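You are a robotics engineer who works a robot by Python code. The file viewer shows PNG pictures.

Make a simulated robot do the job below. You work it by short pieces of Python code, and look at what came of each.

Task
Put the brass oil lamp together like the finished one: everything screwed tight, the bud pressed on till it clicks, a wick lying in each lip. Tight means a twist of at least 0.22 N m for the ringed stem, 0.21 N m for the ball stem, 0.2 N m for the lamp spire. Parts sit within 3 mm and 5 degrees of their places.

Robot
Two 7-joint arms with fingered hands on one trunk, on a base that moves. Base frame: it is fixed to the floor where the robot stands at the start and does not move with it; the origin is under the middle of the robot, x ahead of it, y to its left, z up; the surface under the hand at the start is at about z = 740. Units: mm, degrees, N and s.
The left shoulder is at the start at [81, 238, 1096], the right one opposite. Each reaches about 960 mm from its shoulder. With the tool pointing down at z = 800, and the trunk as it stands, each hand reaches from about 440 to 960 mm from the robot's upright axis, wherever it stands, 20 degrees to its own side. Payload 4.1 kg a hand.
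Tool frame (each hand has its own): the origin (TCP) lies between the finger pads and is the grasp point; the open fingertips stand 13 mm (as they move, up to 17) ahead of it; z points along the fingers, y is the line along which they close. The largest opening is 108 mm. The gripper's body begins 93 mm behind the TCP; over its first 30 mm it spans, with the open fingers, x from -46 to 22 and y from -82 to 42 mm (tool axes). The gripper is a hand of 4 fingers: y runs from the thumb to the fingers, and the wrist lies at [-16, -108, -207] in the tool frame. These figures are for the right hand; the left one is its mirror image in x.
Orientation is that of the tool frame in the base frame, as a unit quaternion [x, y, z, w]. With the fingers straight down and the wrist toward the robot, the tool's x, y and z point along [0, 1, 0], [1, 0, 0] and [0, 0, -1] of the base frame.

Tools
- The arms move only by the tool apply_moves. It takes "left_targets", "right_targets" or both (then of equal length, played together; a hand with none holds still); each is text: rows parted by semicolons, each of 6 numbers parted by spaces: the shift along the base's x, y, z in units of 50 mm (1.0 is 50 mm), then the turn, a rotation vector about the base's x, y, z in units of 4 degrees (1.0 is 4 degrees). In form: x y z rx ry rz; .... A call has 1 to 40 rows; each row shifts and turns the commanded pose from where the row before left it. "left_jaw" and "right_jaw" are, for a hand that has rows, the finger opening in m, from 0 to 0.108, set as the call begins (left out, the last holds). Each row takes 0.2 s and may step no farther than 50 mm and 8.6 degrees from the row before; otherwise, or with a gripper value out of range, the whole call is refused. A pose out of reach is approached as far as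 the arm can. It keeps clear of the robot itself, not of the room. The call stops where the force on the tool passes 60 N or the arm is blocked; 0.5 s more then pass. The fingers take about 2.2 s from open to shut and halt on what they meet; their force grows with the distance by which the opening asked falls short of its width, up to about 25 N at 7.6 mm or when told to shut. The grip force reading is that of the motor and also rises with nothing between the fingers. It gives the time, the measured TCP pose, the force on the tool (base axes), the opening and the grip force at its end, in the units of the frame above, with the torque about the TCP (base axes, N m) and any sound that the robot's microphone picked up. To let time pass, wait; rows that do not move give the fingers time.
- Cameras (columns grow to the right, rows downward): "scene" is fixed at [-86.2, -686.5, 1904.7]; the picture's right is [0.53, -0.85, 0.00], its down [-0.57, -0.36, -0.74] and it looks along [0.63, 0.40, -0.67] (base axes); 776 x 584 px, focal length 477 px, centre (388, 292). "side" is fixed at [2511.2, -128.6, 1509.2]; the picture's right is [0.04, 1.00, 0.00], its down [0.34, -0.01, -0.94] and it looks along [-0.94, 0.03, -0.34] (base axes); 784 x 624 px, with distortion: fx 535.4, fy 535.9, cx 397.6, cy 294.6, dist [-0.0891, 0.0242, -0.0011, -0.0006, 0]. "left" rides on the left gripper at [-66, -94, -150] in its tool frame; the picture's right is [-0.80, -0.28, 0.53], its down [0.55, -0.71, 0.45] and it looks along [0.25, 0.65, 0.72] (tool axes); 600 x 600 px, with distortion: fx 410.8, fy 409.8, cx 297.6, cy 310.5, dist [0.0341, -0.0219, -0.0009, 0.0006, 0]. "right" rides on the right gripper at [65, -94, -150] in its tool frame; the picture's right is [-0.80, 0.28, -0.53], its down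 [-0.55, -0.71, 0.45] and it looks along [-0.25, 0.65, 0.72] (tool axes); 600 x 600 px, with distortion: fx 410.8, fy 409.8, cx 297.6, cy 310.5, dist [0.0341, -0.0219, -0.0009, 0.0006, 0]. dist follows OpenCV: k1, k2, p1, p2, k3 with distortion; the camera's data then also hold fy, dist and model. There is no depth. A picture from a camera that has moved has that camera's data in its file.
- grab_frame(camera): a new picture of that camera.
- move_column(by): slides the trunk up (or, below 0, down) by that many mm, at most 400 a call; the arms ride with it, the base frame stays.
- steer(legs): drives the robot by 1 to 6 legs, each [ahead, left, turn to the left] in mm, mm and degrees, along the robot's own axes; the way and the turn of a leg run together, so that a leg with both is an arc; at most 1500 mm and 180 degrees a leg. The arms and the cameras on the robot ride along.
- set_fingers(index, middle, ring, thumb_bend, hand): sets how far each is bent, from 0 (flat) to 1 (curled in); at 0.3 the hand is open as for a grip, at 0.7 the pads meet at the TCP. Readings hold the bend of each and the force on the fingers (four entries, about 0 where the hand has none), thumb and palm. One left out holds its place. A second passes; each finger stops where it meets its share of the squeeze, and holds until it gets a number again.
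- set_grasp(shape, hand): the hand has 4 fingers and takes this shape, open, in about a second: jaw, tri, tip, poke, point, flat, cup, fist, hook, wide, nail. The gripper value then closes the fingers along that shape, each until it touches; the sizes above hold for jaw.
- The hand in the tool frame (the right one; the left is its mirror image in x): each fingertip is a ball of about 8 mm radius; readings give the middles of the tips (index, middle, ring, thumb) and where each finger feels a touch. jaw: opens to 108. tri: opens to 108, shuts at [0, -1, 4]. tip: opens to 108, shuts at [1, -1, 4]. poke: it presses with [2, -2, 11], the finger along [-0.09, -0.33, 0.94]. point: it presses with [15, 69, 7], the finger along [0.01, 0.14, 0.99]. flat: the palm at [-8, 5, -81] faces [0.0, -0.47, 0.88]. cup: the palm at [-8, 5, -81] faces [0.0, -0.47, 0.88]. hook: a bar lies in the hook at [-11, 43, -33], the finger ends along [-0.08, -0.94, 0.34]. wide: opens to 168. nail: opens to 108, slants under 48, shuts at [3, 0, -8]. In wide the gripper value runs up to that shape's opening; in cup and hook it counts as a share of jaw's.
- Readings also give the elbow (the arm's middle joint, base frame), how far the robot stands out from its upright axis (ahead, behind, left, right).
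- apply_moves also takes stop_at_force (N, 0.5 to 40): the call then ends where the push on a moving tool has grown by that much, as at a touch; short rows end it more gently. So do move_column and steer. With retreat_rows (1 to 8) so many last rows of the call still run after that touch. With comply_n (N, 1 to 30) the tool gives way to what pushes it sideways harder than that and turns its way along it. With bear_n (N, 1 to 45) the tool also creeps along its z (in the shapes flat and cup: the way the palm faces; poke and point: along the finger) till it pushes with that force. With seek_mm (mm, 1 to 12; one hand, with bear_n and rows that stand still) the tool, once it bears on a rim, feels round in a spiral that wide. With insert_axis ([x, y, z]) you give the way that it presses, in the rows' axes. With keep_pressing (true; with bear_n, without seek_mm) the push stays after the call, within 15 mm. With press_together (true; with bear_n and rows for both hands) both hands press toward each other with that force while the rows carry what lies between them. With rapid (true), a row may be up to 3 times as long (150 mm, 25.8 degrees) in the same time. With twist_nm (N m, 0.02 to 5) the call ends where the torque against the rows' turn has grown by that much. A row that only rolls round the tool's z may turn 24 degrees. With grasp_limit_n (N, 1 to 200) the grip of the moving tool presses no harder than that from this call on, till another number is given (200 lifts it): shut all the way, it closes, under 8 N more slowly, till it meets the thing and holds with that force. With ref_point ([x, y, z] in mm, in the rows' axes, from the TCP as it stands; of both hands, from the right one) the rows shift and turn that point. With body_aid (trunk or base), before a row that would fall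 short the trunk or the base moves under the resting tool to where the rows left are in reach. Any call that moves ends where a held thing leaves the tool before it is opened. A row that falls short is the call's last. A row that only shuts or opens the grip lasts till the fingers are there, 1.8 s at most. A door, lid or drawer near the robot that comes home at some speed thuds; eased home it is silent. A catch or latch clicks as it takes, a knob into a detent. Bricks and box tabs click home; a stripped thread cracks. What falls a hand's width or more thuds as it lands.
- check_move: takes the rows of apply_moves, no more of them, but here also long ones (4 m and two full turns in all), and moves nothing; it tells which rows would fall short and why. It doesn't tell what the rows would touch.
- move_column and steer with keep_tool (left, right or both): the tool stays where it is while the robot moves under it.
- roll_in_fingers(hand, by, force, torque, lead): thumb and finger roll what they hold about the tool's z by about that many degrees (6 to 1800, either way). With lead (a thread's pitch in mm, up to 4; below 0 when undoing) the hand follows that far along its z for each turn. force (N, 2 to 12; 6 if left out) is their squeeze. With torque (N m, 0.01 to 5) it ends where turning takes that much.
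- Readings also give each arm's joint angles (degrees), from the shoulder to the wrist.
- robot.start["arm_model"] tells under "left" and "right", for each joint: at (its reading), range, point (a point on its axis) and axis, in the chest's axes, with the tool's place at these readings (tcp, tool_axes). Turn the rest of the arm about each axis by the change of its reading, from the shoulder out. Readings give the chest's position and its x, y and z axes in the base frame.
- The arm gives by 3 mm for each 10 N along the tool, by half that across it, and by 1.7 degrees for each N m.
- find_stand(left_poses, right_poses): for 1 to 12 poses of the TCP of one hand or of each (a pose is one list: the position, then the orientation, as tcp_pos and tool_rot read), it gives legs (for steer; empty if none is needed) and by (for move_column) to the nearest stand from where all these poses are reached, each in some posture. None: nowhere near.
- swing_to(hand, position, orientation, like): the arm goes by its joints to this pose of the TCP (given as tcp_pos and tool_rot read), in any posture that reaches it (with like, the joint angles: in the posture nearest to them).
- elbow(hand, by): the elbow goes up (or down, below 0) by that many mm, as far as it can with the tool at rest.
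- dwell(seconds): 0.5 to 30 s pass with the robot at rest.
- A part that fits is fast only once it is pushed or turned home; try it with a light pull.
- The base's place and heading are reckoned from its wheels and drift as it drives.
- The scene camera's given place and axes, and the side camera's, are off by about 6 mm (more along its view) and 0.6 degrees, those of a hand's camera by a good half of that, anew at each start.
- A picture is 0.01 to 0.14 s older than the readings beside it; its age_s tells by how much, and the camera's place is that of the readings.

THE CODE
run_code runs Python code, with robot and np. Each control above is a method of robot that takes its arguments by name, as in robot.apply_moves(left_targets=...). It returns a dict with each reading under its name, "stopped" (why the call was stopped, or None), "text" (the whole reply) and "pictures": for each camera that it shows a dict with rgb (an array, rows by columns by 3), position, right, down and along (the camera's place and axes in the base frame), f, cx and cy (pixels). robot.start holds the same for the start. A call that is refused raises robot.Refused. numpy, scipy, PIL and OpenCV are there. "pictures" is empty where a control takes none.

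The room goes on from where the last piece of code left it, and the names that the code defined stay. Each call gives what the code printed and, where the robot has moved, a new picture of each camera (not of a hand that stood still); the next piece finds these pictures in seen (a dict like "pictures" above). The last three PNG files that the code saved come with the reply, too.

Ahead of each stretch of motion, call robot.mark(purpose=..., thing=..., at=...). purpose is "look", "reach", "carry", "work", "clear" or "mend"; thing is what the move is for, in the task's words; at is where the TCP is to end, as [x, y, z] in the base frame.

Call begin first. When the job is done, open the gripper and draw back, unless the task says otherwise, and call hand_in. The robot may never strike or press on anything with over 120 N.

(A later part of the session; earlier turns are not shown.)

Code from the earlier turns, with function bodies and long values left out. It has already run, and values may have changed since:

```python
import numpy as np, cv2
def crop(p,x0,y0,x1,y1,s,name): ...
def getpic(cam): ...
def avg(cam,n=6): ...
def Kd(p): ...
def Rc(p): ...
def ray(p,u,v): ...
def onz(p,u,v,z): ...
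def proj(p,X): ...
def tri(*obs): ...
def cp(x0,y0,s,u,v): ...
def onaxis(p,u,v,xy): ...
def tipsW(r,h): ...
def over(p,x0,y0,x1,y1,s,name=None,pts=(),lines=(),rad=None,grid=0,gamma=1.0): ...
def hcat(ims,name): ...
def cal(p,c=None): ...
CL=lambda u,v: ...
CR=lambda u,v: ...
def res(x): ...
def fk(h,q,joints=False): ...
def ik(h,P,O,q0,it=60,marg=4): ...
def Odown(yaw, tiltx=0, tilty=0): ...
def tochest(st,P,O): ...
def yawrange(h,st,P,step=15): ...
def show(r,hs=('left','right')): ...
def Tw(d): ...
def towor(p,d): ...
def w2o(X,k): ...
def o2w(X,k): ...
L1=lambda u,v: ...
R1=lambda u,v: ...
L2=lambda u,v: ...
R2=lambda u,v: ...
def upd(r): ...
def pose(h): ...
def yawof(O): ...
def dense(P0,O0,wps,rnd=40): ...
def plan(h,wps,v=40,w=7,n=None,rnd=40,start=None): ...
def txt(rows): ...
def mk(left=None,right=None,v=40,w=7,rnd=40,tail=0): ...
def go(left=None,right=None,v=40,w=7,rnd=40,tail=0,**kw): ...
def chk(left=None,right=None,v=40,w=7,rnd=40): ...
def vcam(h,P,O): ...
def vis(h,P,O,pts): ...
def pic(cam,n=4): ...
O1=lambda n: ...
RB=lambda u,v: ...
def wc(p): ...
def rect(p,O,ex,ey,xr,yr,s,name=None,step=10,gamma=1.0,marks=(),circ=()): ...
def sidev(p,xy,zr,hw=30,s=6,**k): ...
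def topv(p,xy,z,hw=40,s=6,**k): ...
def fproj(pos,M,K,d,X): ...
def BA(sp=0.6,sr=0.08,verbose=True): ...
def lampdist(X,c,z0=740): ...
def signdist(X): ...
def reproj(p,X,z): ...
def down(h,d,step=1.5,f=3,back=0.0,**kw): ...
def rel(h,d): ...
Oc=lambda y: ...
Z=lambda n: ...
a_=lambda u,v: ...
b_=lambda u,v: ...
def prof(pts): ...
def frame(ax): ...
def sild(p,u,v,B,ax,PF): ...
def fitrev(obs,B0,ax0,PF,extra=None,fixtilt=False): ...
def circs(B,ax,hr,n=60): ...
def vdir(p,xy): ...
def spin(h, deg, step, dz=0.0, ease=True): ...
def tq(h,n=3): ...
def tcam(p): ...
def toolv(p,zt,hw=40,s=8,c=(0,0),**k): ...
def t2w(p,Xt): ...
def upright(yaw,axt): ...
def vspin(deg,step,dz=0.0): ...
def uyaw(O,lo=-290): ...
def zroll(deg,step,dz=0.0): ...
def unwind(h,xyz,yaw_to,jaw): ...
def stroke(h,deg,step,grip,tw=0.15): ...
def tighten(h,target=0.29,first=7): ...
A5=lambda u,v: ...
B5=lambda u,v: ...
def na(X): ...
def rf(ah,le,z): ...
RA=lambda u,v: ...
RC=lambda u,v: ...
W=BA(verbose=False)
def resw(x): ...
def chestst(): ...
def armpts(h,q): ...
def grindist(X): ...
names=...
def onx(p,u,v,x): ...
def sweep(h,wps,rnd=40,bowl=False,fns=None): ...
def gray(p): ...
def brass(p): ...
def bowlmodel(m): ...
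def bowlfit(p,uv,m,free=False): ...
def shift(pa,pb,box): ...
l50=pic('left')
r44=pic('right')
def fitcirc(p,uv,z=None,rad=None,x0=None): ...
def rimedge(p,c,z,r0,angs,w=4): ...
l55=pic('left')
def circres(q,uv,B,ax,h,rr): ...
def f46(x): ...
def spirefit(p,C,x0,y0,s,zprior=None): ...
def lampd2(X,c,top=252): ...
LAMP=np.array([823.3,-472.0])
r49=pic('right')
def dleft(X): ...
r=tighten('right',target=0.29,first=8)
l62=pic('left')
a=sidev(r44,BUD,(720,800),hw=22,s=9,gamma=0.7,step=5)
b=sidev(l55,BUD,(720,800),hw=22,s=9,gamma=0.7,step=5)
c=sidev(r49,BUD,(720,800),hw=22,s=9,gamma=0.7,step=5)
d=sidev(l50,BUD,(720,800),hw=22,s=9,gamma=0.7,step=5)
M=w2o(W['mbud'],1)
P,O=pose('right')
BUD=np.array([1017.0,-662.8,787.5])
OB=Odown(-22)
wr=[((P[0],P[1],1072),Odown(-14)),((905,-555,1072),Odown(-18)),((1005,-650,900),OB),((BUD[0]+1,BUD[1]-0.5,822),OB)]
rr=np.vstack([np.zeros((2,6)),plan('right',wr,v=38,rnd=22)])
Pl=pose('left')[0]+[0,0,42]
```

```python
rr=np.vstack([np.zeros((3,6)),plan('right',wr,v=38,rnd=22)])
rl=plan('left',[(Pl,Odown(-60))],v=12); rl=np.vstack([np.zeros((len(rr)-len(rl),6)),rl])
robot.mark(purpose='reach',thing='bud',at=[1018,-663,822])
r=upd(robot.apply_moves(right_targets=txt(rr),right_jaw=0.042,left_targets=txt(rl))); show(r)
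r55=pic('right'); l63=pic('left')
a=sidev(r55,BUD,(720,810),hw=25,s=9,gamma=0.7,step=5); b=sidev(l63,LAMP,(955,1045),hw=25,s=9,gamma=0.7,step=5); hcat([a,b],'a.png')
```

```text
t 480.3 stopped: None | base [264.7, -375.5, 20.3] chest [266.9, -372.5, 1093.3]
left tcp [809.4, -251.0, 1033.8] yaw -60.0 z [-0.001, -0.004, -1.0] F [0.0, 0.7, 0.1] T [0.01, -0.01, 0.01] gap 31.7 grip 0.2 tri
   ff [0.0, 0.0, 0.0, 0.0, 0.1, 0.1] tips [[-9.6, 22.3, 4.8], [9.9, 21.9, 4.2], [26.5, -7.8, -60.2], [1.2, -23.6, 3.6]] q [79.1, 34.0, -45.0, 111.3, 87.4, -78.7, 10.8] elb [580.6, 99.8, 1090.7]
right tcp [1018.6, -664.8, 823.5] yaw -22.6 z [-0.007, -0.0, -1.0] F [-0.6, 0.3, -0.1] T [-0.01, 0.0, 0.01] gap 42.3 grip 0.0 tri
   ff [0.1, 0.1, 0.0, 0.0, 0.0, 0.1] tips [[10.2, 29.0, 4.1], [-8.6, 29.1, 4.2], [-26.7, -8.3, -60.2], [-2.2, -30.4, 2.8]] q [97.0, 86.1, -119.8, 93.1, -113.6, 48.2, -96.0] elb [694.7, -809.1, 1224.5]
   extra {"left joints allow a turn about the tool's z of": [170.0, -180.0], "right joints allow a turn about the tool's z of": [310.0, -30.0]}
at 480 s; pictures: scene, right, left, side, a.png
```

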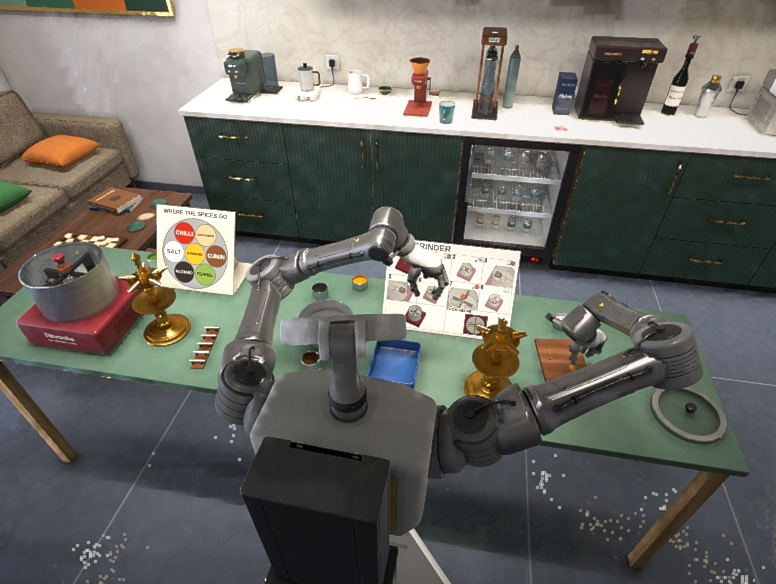

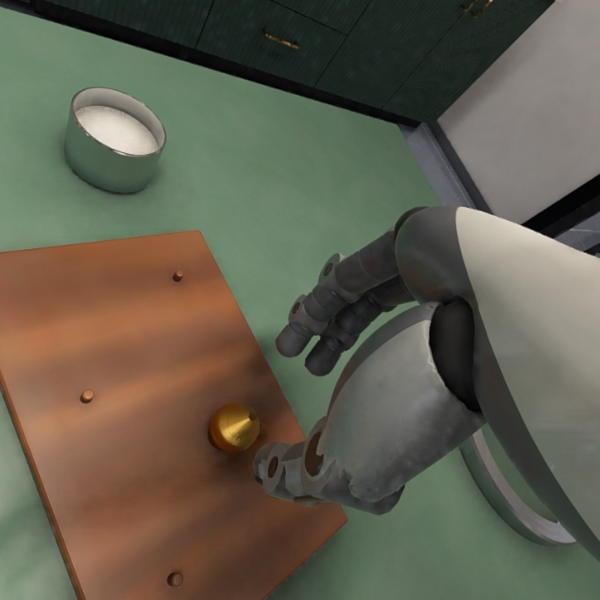

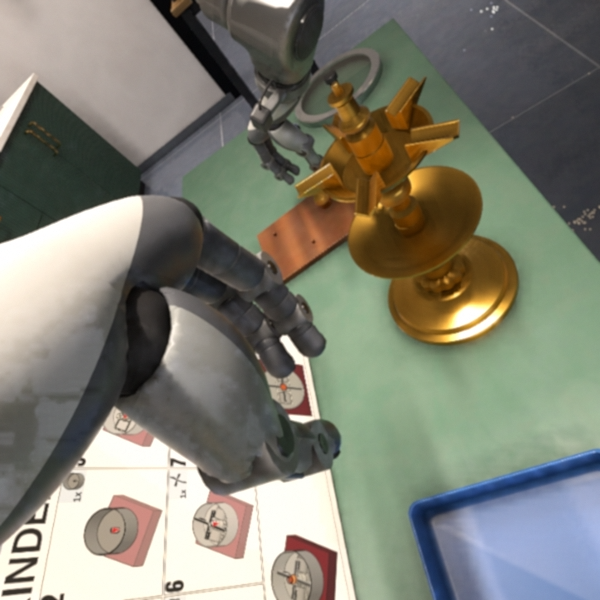

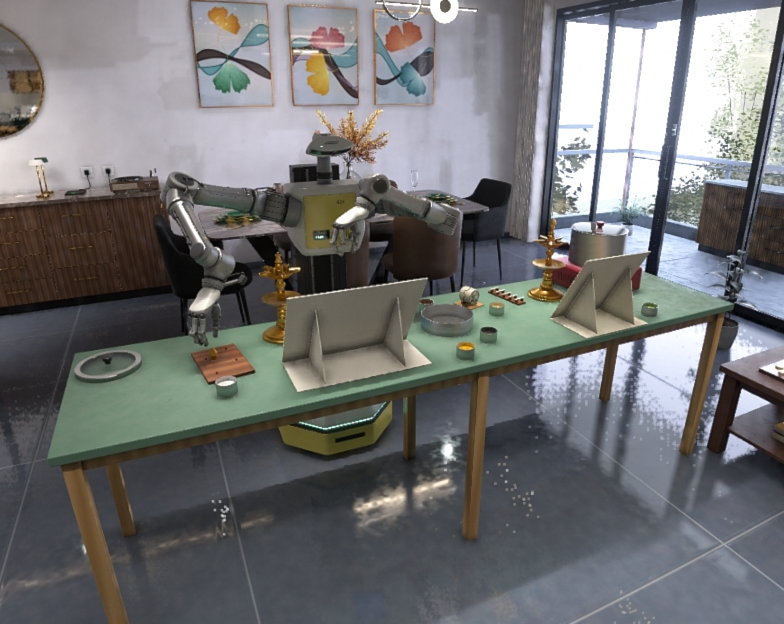

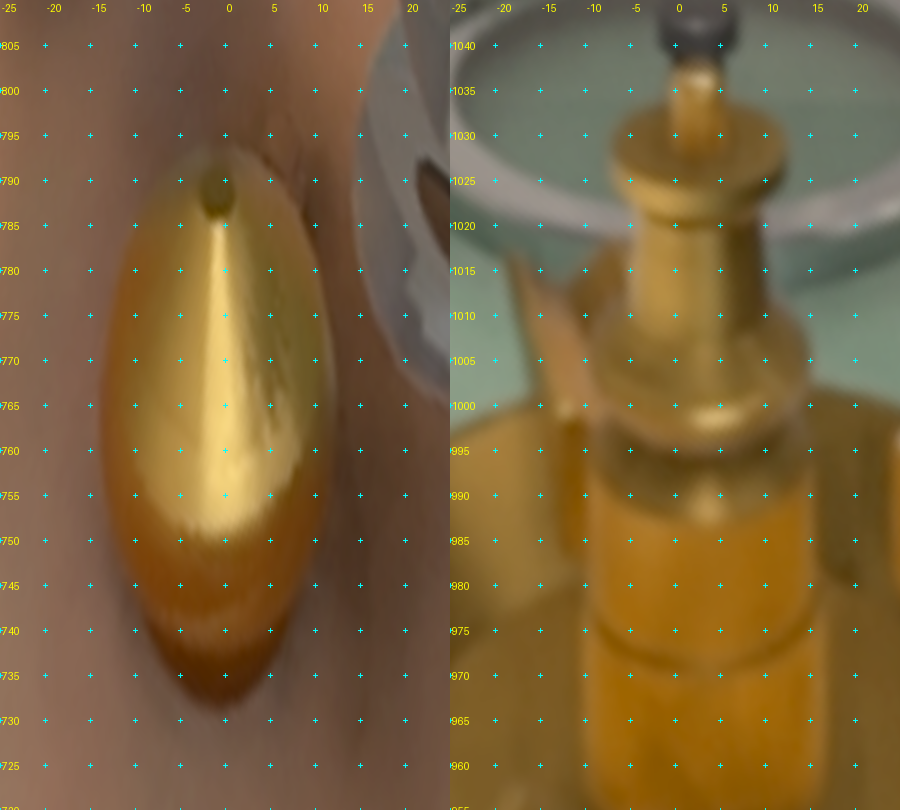

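```python
v=vdir(r55,BUD); fw=np.array([-v[1],v[0]]); B2=BUD[:2]-0.85*v; T0=t2w(r55,(0,0,0)); print(B2,T0)
P=pose('right')[0]; tgt=np.array([*B2,0])+OB@np.array([-0.3,1.2,0]); d=np.array([tgt[0]-T0[0],tgt[1]-T0[1],768.8-(T0[2]+P[2])/2]); print(d)
robot.mark(purpose='reach',thing='bud',at=[float(x) for x in P+d])
r=go(right=[(P+[d[0],d[1],-22],OB),(P+d,OB)],v=20,rnd=10)
r56=pic('right')
a=toolv(r56,2,hw=30,s=10,gamma=0.7,circ=[(0.3,-1.2,12.8)]); b=sidev(tcam(r56) if False else r56,t2w(r56,(0,0,0)),(725,800),hw=25,s=9,gamma=0.7,step=5); hcat([a,b],'a.png'); print(t2w(r56,(0,0,0)))
```

```text
[1017.7 -662.4] [1019.9 -666.   824.8]
[ -1.2   2.9 -55.3]
t 481.6 stopped: None | base [264.7, -375.5, 20.3] chest [267.0, -372.4, 1093.3]
right tcp [1016.7, -661.2, 768.7] yaw -22.2 z [0.001, 0.003, -1.0] F [0.6, 0.1, -0.6] T [0.0, -0.01, 0.01] gap 42.3 grip 0.0 tri
   ff [0.1, 0.0, 0.1, 0.0, 0.0, 0.0] tips [[10.2, 29.0, 4.1], [-8.6, 29.1, 4.2], [-26.7, -8.3, -60.2], [-2.2, -30.4, 2.8]] q [90.5, 81.7, -119.3, 91.7, -119.9, 44.6, -88.0] elb [720.1, -795.9, 1202.2]
   extra {"right joints allow a turn about the tool's z of": [180.0, -30.0]}
[1018.5 -661.3  767.2]
at 482 s; pictures: scene, right, side, a.png
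```

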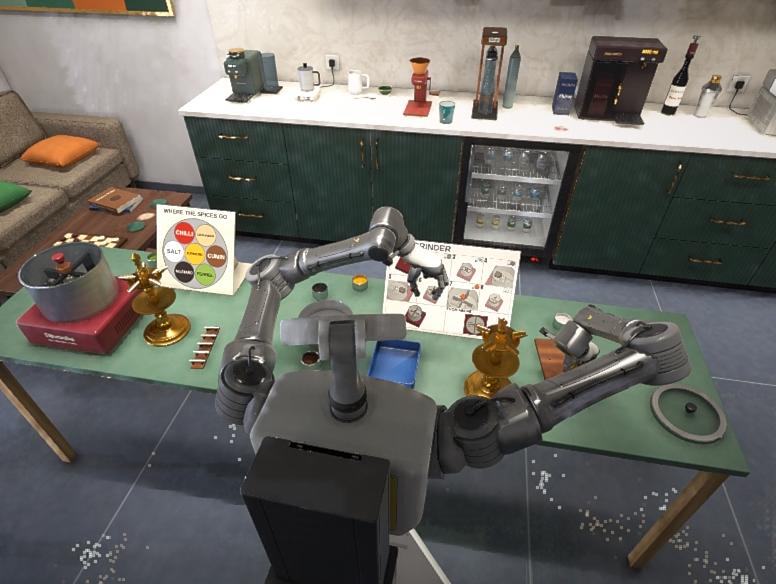

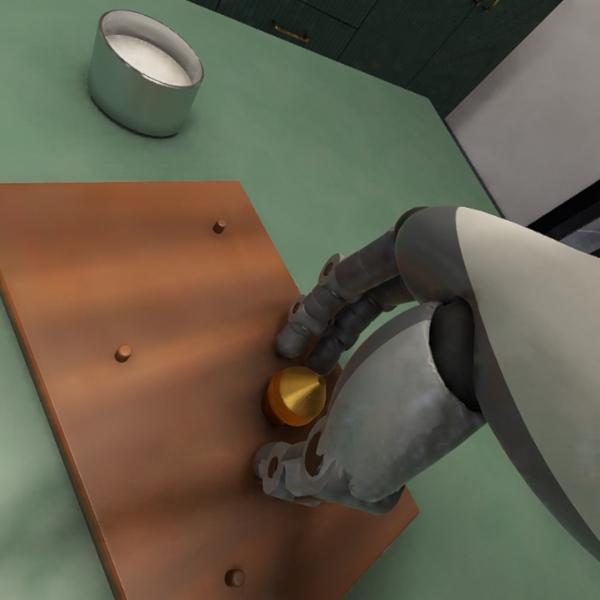

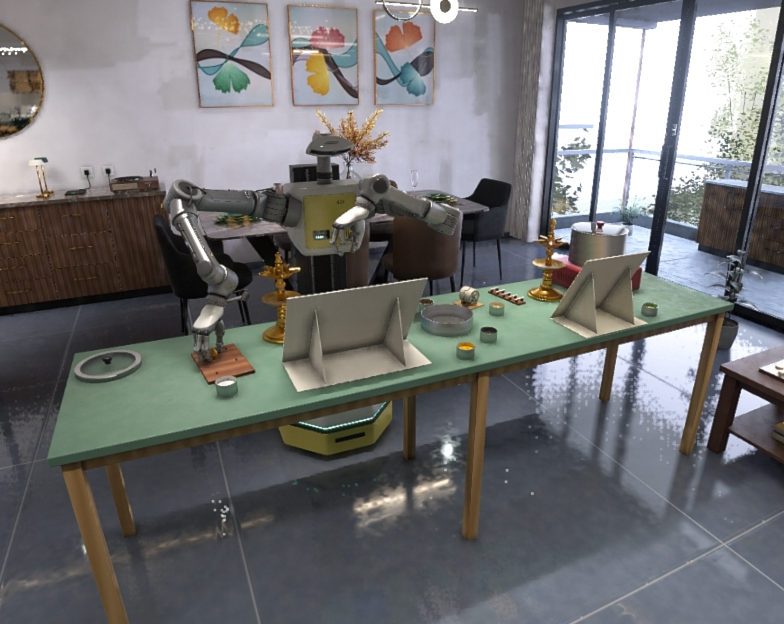

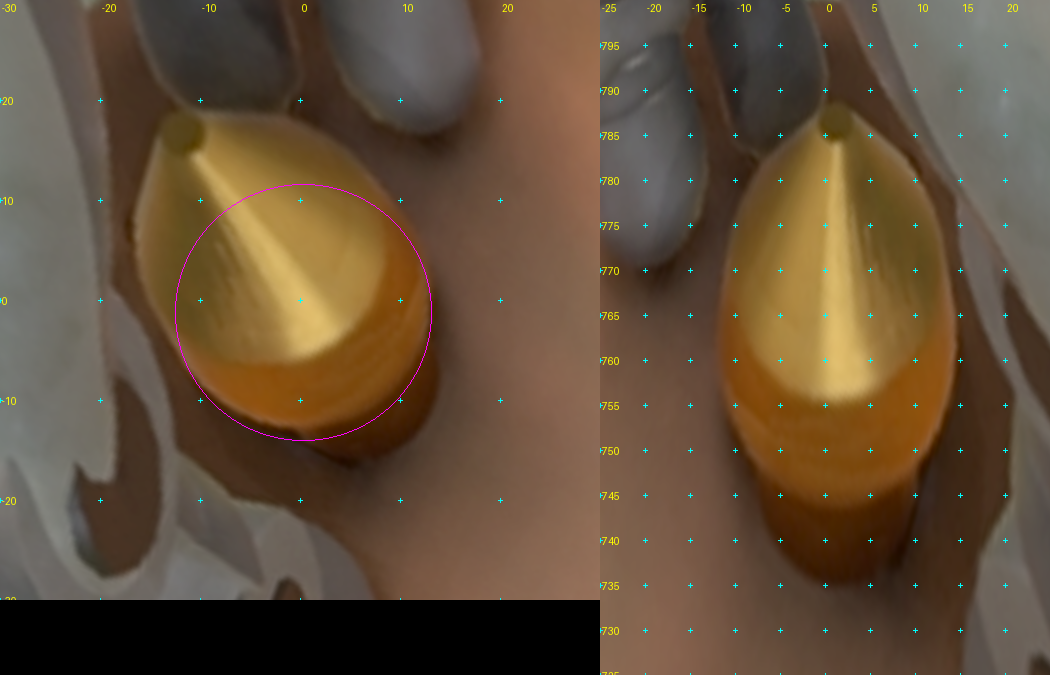

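```python
robot.mark(purpose='reach',thing='bud',at=[1017,-662,768])
r=upd(robot.apply_moves(right_targets=Z(1),right_jaw=0.0,grasp_limit_n=17)); show(r,['right'])
r57=pic('right')
if r['right_finger_gap']>14 and r['right_grasp_force']>9:
    robot.mark(purpose='carry',thing='bud',at=[1017,-662,792])
    r=upd(robot.apply_moves(right_targets=txt([[0,0,k/50,0,0,0] for k in (2,4,6,7,5)]),stop_at_force=8)); show(r,['right'])
r58=pic('right')
hcat([over(p,245,340,355,440,5.5,gamma=0.7,grid=20) for p in (r56,r57,r58)],'a.png')
```

```text
t 483.1 stopped: None | base [264.7, -375.5, 20.3] chest [267.0, -372.5, 1093.3]
right tcp [1016.8, -661.6, 769.0] yaw -22.2 z [0.001, 0.003, -1.0] F [0.9, -0.8, 0.9] T [0.0, -0.02, -0.02] gap 16.2 grip 8.2 tri
   ff [0.0, 1.0, 0.0, 0.0, 0.7, 0.0] tips [[8.8, 16.1, 4.7], [-9.2, 14.1, 6.0], [-26.7, -8.3, -60.2], [-1.2, -20.8, 4.0]] q [90.5, 81.8, -119.3, 91.7, -119.9, 44.6, -88.0] elb [719.6, -793.6, 1200.8]
   extra {'left_mean force': [0.01, -0.16, -0.14], 'right_mean force': [0.15, -0.2, 0.28], 'right_touch': [None, [-7.2, 9.0, 1.2], None, [-1.0, -12.9, 1.4]], "right joints allow a turn about the tool's z of": [180.0, -30.0]}
at 483 s; pictures: scene, right, side, a.png
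```

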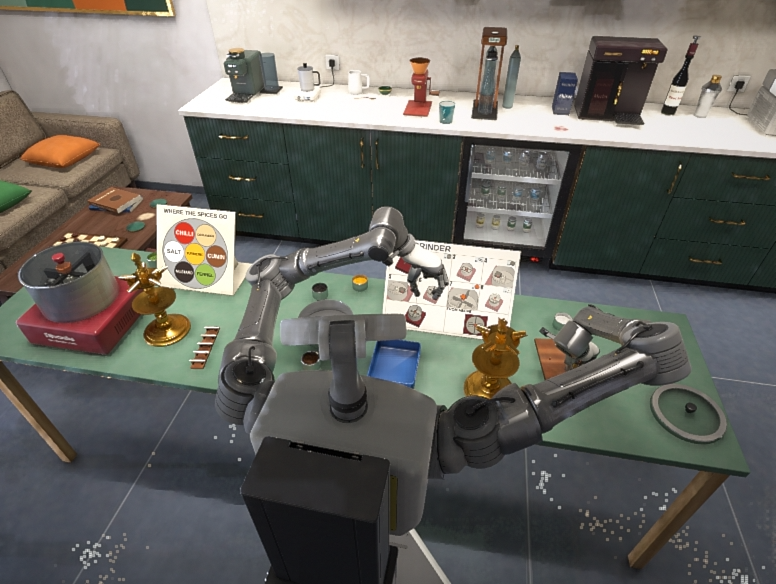

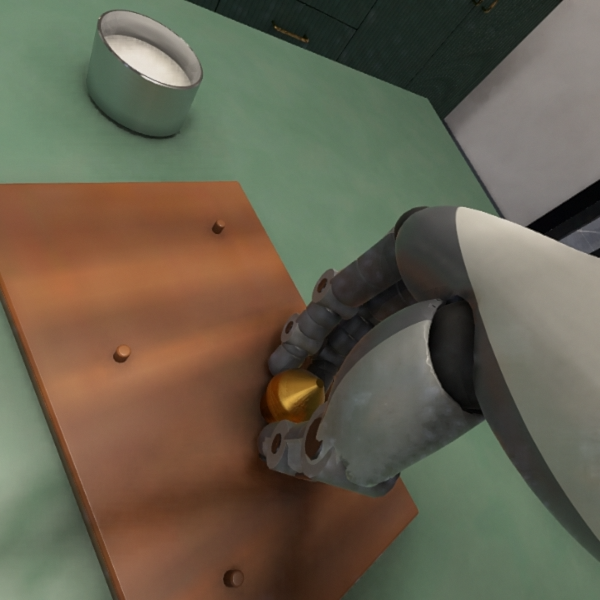

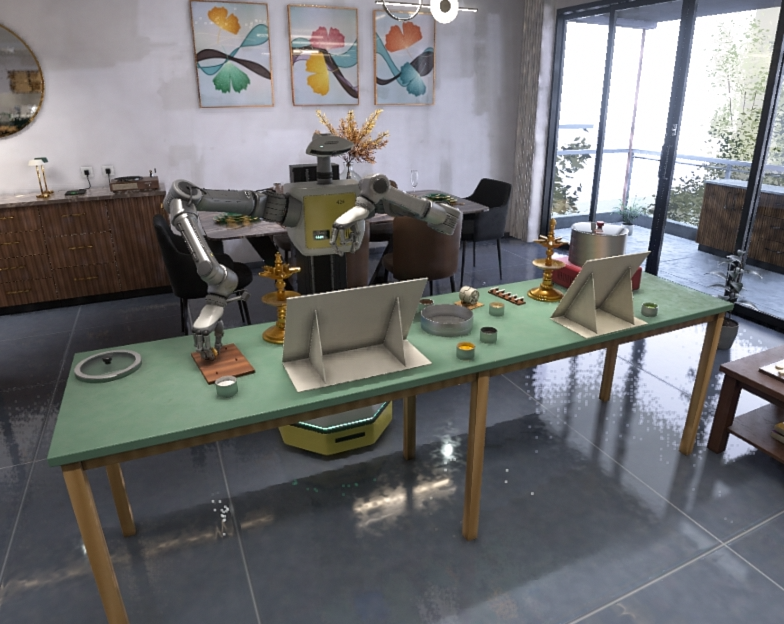

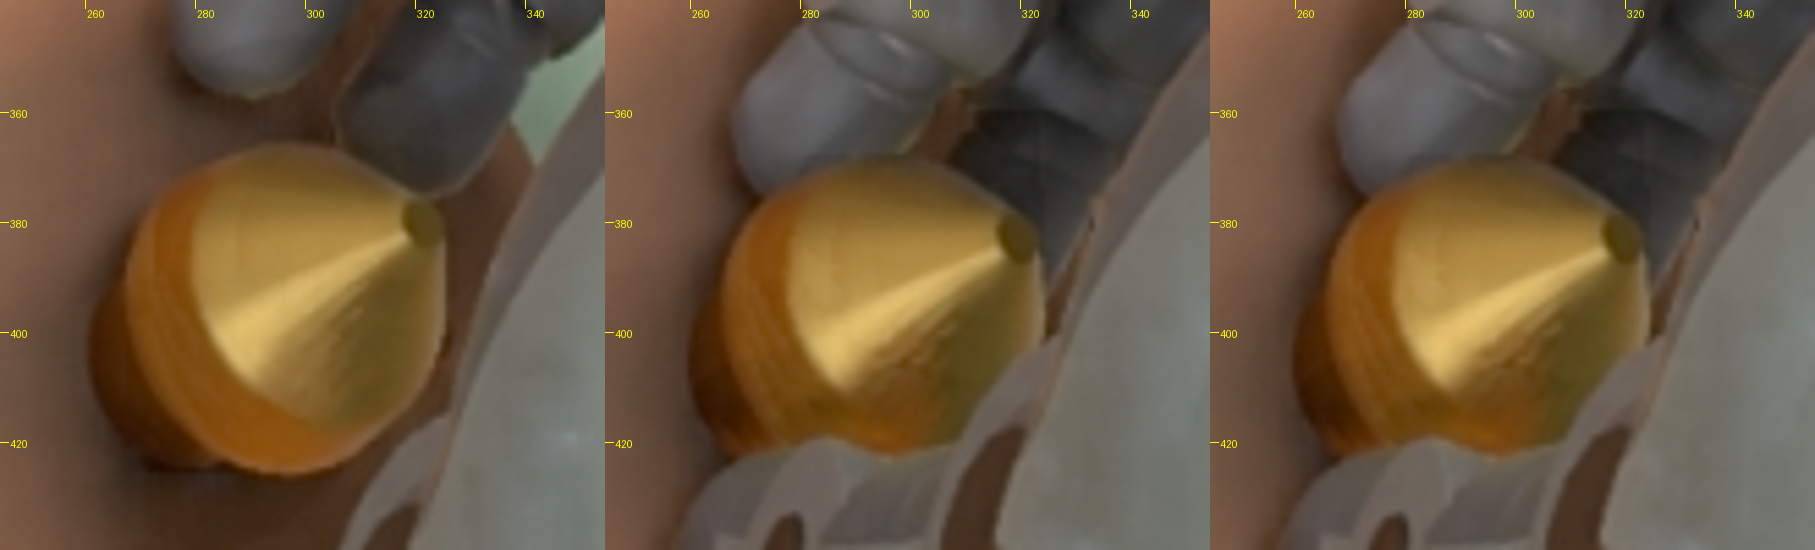

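```python
robot.mark(purpose='carry',thing='bud',at=[1017,-662,792])
r=upd(robot.apply_moves(right_targets=txt([[0,0,k/50,0,0,0] for k in (0,0,2,4,6,7,5)]),stop_at_force=8)); show(r,['right'])
r58=pic('right')
hcat([over(p,245,340,355,440,7,gamma=0.7,grid=20) for p in (r56,r58)],'a.png')
```

```text
t 485.1 stopped: None | base [264.7, -375.5, 20.3] chest [267.0, -372.4, 1093.7]
right tcp [1017.8, -660.0, 793.1] yaw -22.2 z [0.001, 0.003, -1.0] F [0.4, 1.0, -0.9] T [-0.02, 0.01, -0.01] gap 13.6 grip 16.9 tri
   ff [9.0, 5.6, 0.0, 0.0, 12.8, 0.0] tips [[9.5, 11.8, 4.4], [-8.9, 11.7, 2.4], [-26.5, -5.3, -70.6], [-0.1, -14.9, 2.6]] q [94.1, 83.3, -120.5, 92.6, -117.5, 45.8, -90.7] elb [711.8, -799.0, 1215.6]
   extra {'right_touch': [[9.4, 10.6, 0.8], [-5.4, 8.7, 2.5], None, [-0.4, -10.8, -1.6]], "right joints allow a turn about the tool's z of": [310.0, -30.0]}
at 485 s; pictures: scene, right, side, a.png
```

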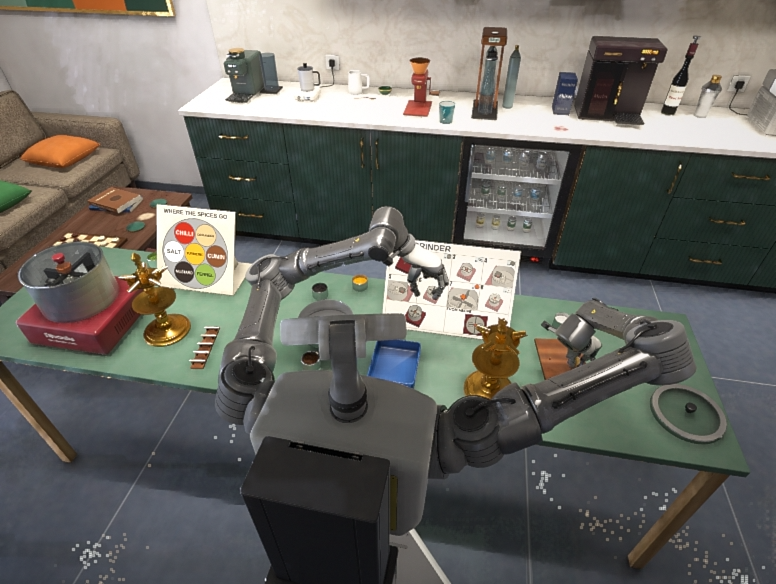

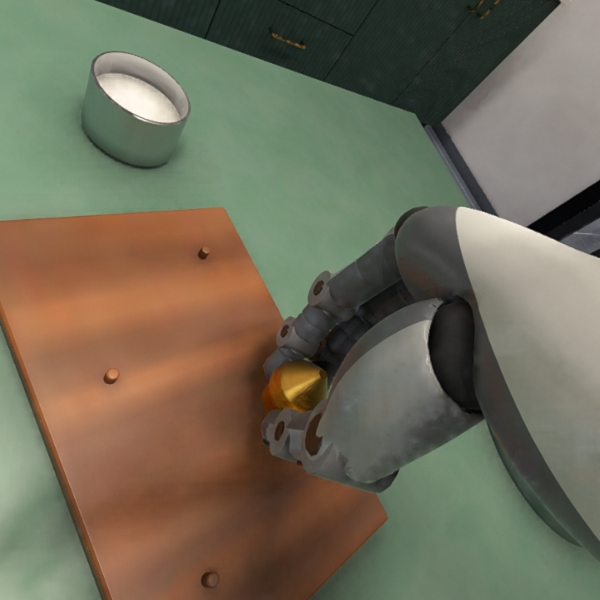

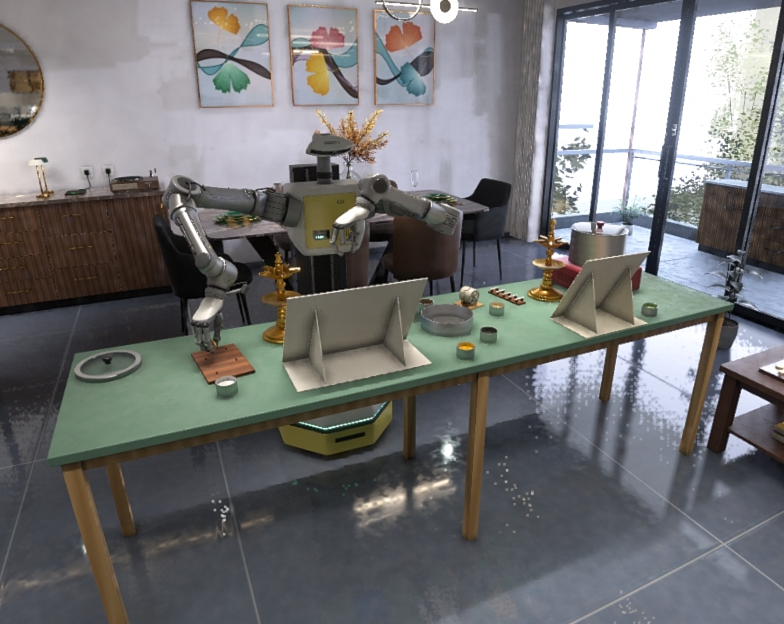

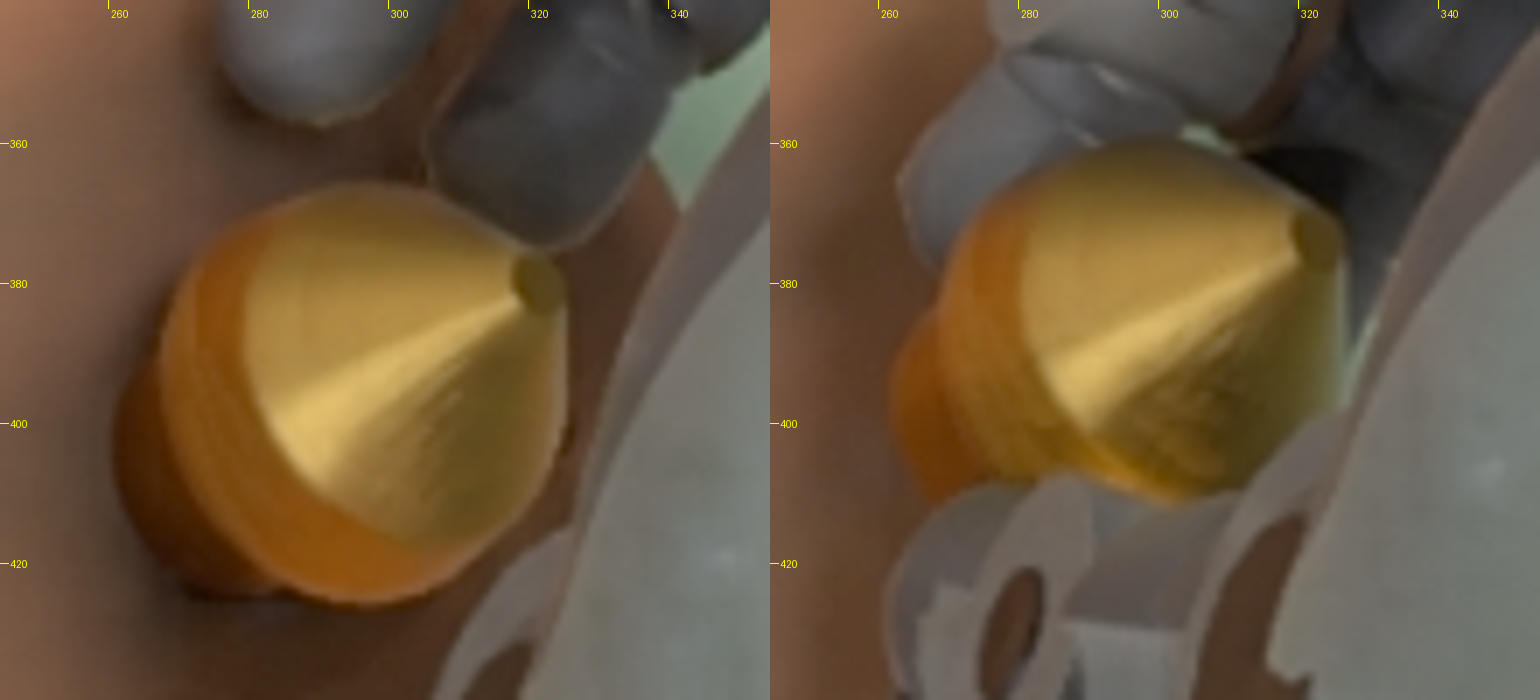

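```python
BB=np.array([0.3,1.5,16.0]); OH=Odown(28); AXR=np.array([823.6,-473.0])
PH=np.array([*AXR,0])-OH@BB; PH[2]=1064; print(PH)
wr=[((1006,-652,915),Odown(-18)),((935,-578,1068),Odown(2)),((850,-498,1084),Odown(22)),(PH,OH)]
sweep('right',wr,rnd=32,fns={'lamp':lambda X:lampd2(X,LAMP,297)}); t=robot.check_move(**mk(right=wr,v=36,rnd=32))['text']; print(t)
if t.startswith('every row'):
    robot.mark(purpose='carry',thing='bud',at=[float(x) for x in PH])
    r=go(right=wr,v=36,rnd=32)
    r59=pic('right'); l64=pic('left')
    B=t2w(r59,BB); print(B)
    a=sidev(r59,B,(995,1095),hw=25,s=9,gamma=0.7,step=5); b=sidev(l64,B,(995,1095),hw=25,s=9,gamma=0.7,step=5); c=over(r59,215,330,370,470,6,gamma=0.7,grid=20); hcat([a,b,c],'a.png'); print(vdir(r59,B),vdir(l64,B))
```

```text
[ 822.4 -474.  1064. ]
[1018. -660.  793.] -22 True [  94.   83. -121.   92. -117.   46.  -91.] ['lamp hand 57 arm 65 bowl 0']
[1014. -657.  835.] -21 True [  98.   86. -120.   94. -113.   48.  -97.] ['lamp hand 58 arm 77 bowl 0']
[1010. -654.  877.] -19 True [ 103.   89. -120.   96. -110.   51. -103.] ['lamp hand 65 arm 100 bowl 0']
[1003. -648.  917.] -17 True [ 107.   92. -119.   97. -107.   55. -109.] ['lamp hand 85 arm 127 bowl 0']
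[ 988. -633.  954.] -13 True [ 111.   95. -117.  100. -104.   58. -114.] ['lamp hand 97 arm 143 bowl 0']
[ 972. -616.  989.] -8 True [ 115.   96. -115.  103. -101.   61. -120.] ['lamp hand 92 arm 159 bowl 0']
[ 955. -599. 1024.] -4 True [ 119.   98. -113.  104.  -98.   64. -125.] ['lamp hand 85 arm 180 bowl 0']
[ 938. -581. 1057.] 1 True [ 122.   98. -111.  106.  -95.   66. -130.] ['lamp hand 89 arm 204 bowl 0']
[ 912. -556. 1072.] 7 True [ 124.   99. -110.  109.  -92.   67. -133.] ['lamp hand 87 arm 213 bowl 0']
[ 881. -528. 1078.] 15 True [ 125.   99. -108.  113.  -89.   66. -135.] ['lamp hand 63 arm 215 bowl 0']
[ 851. -499. 1079.] 22 True [ 126.   98. -107.  118.  -87.   65. -137.] ['lamp hand 45 arm 216 bowl 0']
[ 822. -474. 1064.] 28 True [ 125.   97. -107.  122.  -87.   61. -137.] ['lamp hand 30 arm 203 bowl 0']
every row is in reach
right fingertips at the last pose, as now bent (base frame): [[827.0, -460.0, 1059.0], [836.0, -477.0, 1060.0], [830.0, -501.0, 1134.0], [808.0, -482.0, 1061.0]]
t 488.7 stopped: None | base [264.7, -375.5, 20.3] chest [267.1, -373.0, 1094.8]
right tcp [820.6, -473.9, 1062.9] yaw 28.4 z [0.001, 0.002, -1.0] F [0.2, 0.4, -1.3] T [0.0, 0.02, 0.02] gap 11.4 grip 16.7 tri
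   ff [12.2, 6.2, 0.1, 0.0, 13.2, 0.1] tips [[9.5, 11.8, 4.4], [-8.6, 10.1, 3.1], [-26.5, -5.3, -70.6], [0.3, -14.0, 1.6]] q [122.5, 98.4, -103.0, 123.4, -87.2, 62.2, -137.1] elb [615.9, -854.7, 1278.3]
   extra {'right_touch': [[8.4, 12.3, 0.8], [-5.1, 7.2, 2.8], None, [1.0, -9.6, -2.6]], "right joints allow a turn about the tool's z of": [330.0, -20.0]}
[ 822.7 -472.7 1047.2]
[-0.1 -1. ] [-0.9 -0.4]
at 489 s; pictures: scene, right, side, a.png
```

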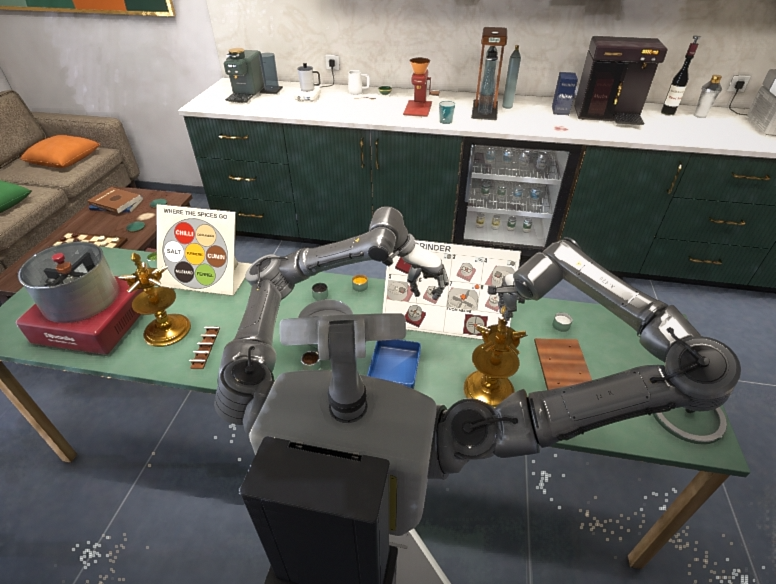

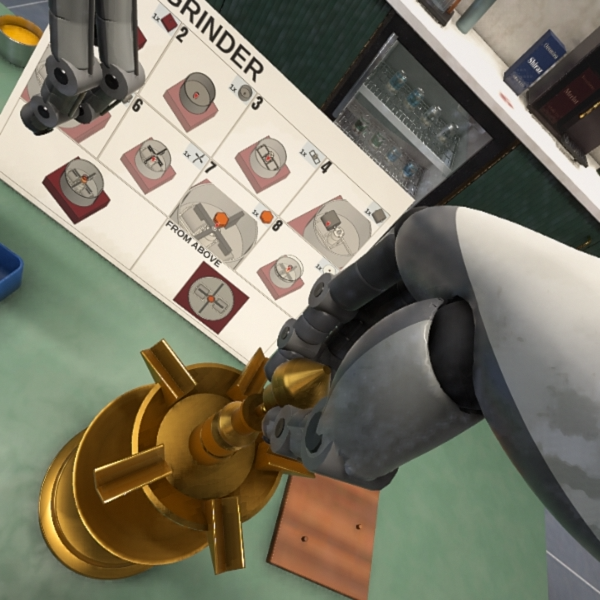

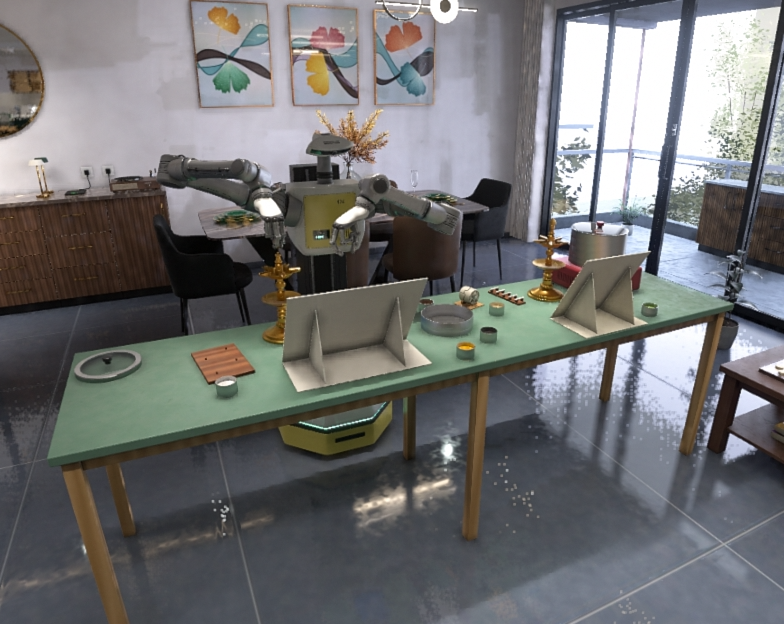

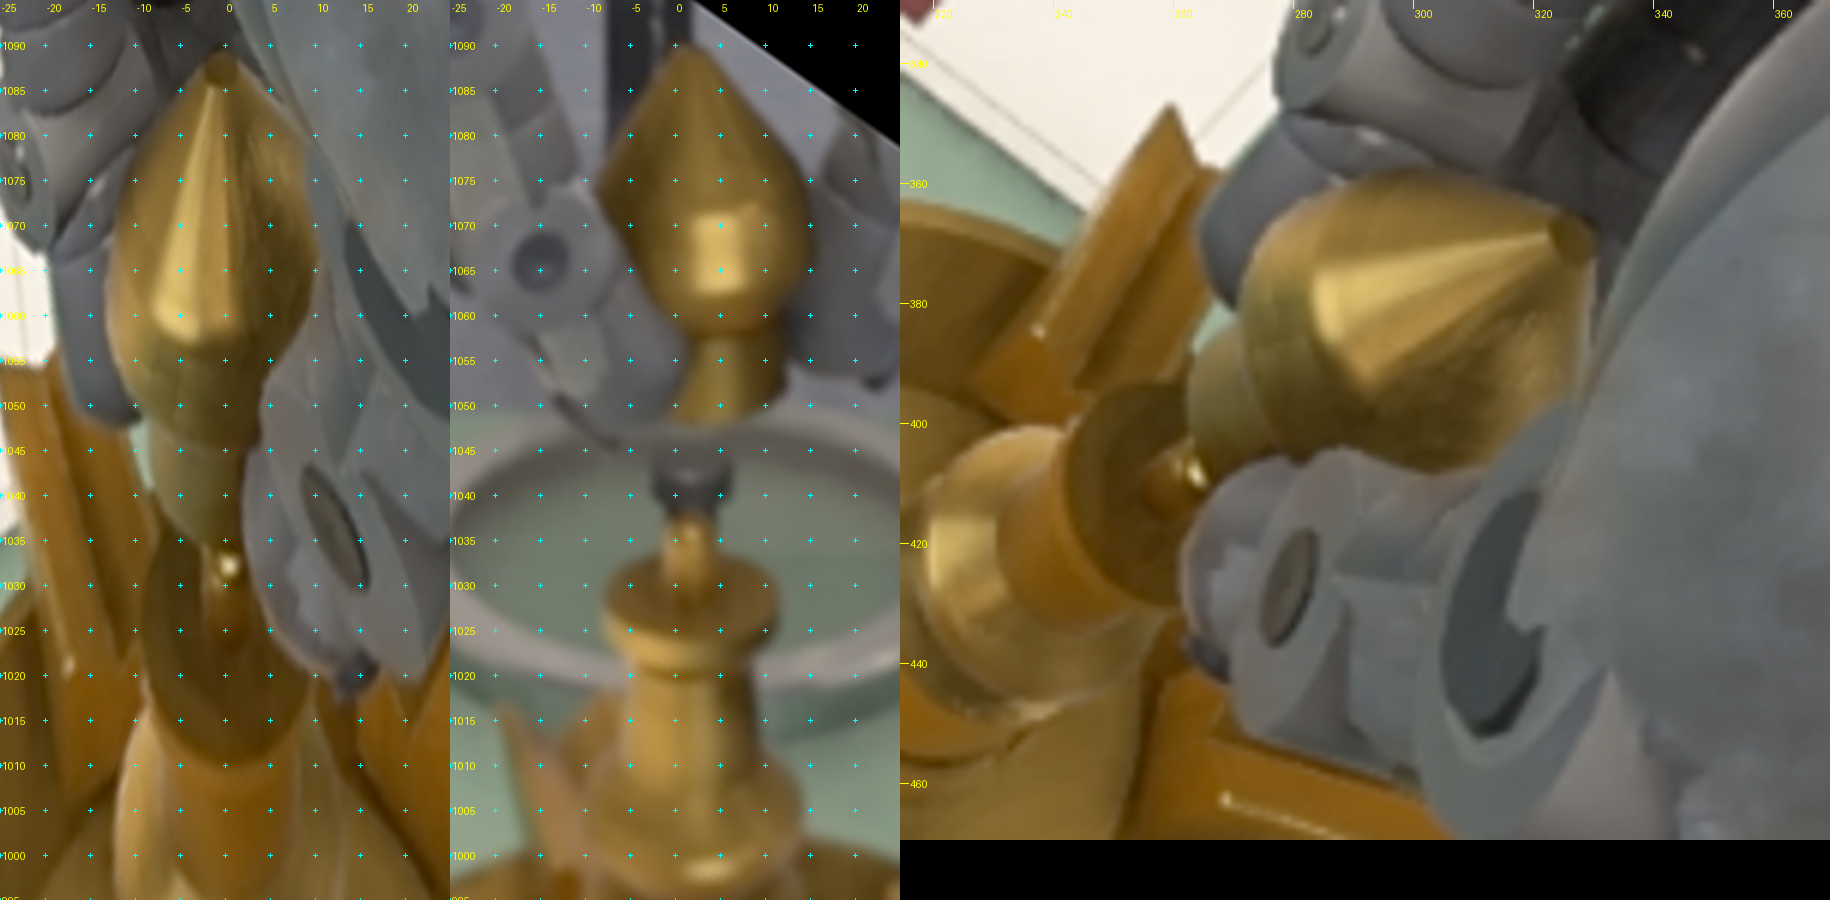

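```python
P,O=pose('right'); rp=np.array([-0.8,1.8,-11.5])
rv=np.array([-0.008,-0.068,0])*180/np.pi
w=np.array([.2,.35,.3,.15]); rows=np.hstack([np.outer(w,[3.0,-0.85,-10.5])/50,np.outer(w,rv)/4])
robot.mark(purpose='carry',thing='bud',at=[823,-475,1052])
r=upd(robot.apply_moves(right_targets=txt(rows),ref_point=[float(x) for x in rp])); show(r,['right'])
r60=pic('right'); l65=pic('left')
a=sidev(r60,B,(995,1085),hw=20,s=11,gamma=0.7,step=5); b=sidev(l65,B,(995,1085),hw=20,s=11,gamma=0.7,step=5); hcat([a,b],'a.png'); print(vdir(r60,B)*100,vdir(l65,B)*100)
```

```text
t 490.8 stopped: None | base [264.7, -375.5, 20.3] chest [267.1, -373.0, 1094.8]
right tcp [823.4, -473.3, 1052.2] yaw 28.3 z [0.073, -0.006, -0.997] F [-0.6, -0.6, -1.2] T [0.01, 0.02, 0.01] gap 11.0 grip 17.2 tri
   ff [12.7, 4.4, 0.0, 0.0, 13.5, 0.0] tips [[9.7, 11.0, 3.8], [-9.9, 9.6, 3.3], [-26.5, -5.3, -70.6], [0.3, -14.0, 1.6]] q [121.8, 98.8, -102.8, 126.6, -93.4, 60.8, -133.3] elb [619.6, -855.9, 1275.7]
   extra {'right_touch': [[9.2, 10.3, -0.3], [-5.4, 6.5, 1.7], None, [1.5, -10.4, -3.8]], "right joints allow a turn about the tool's z of": [330.0, -20.0]}
[-10.1 -99.5] [-91.7 -39.9]
at 491 s; pictures: scene, right, side, a.png
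```

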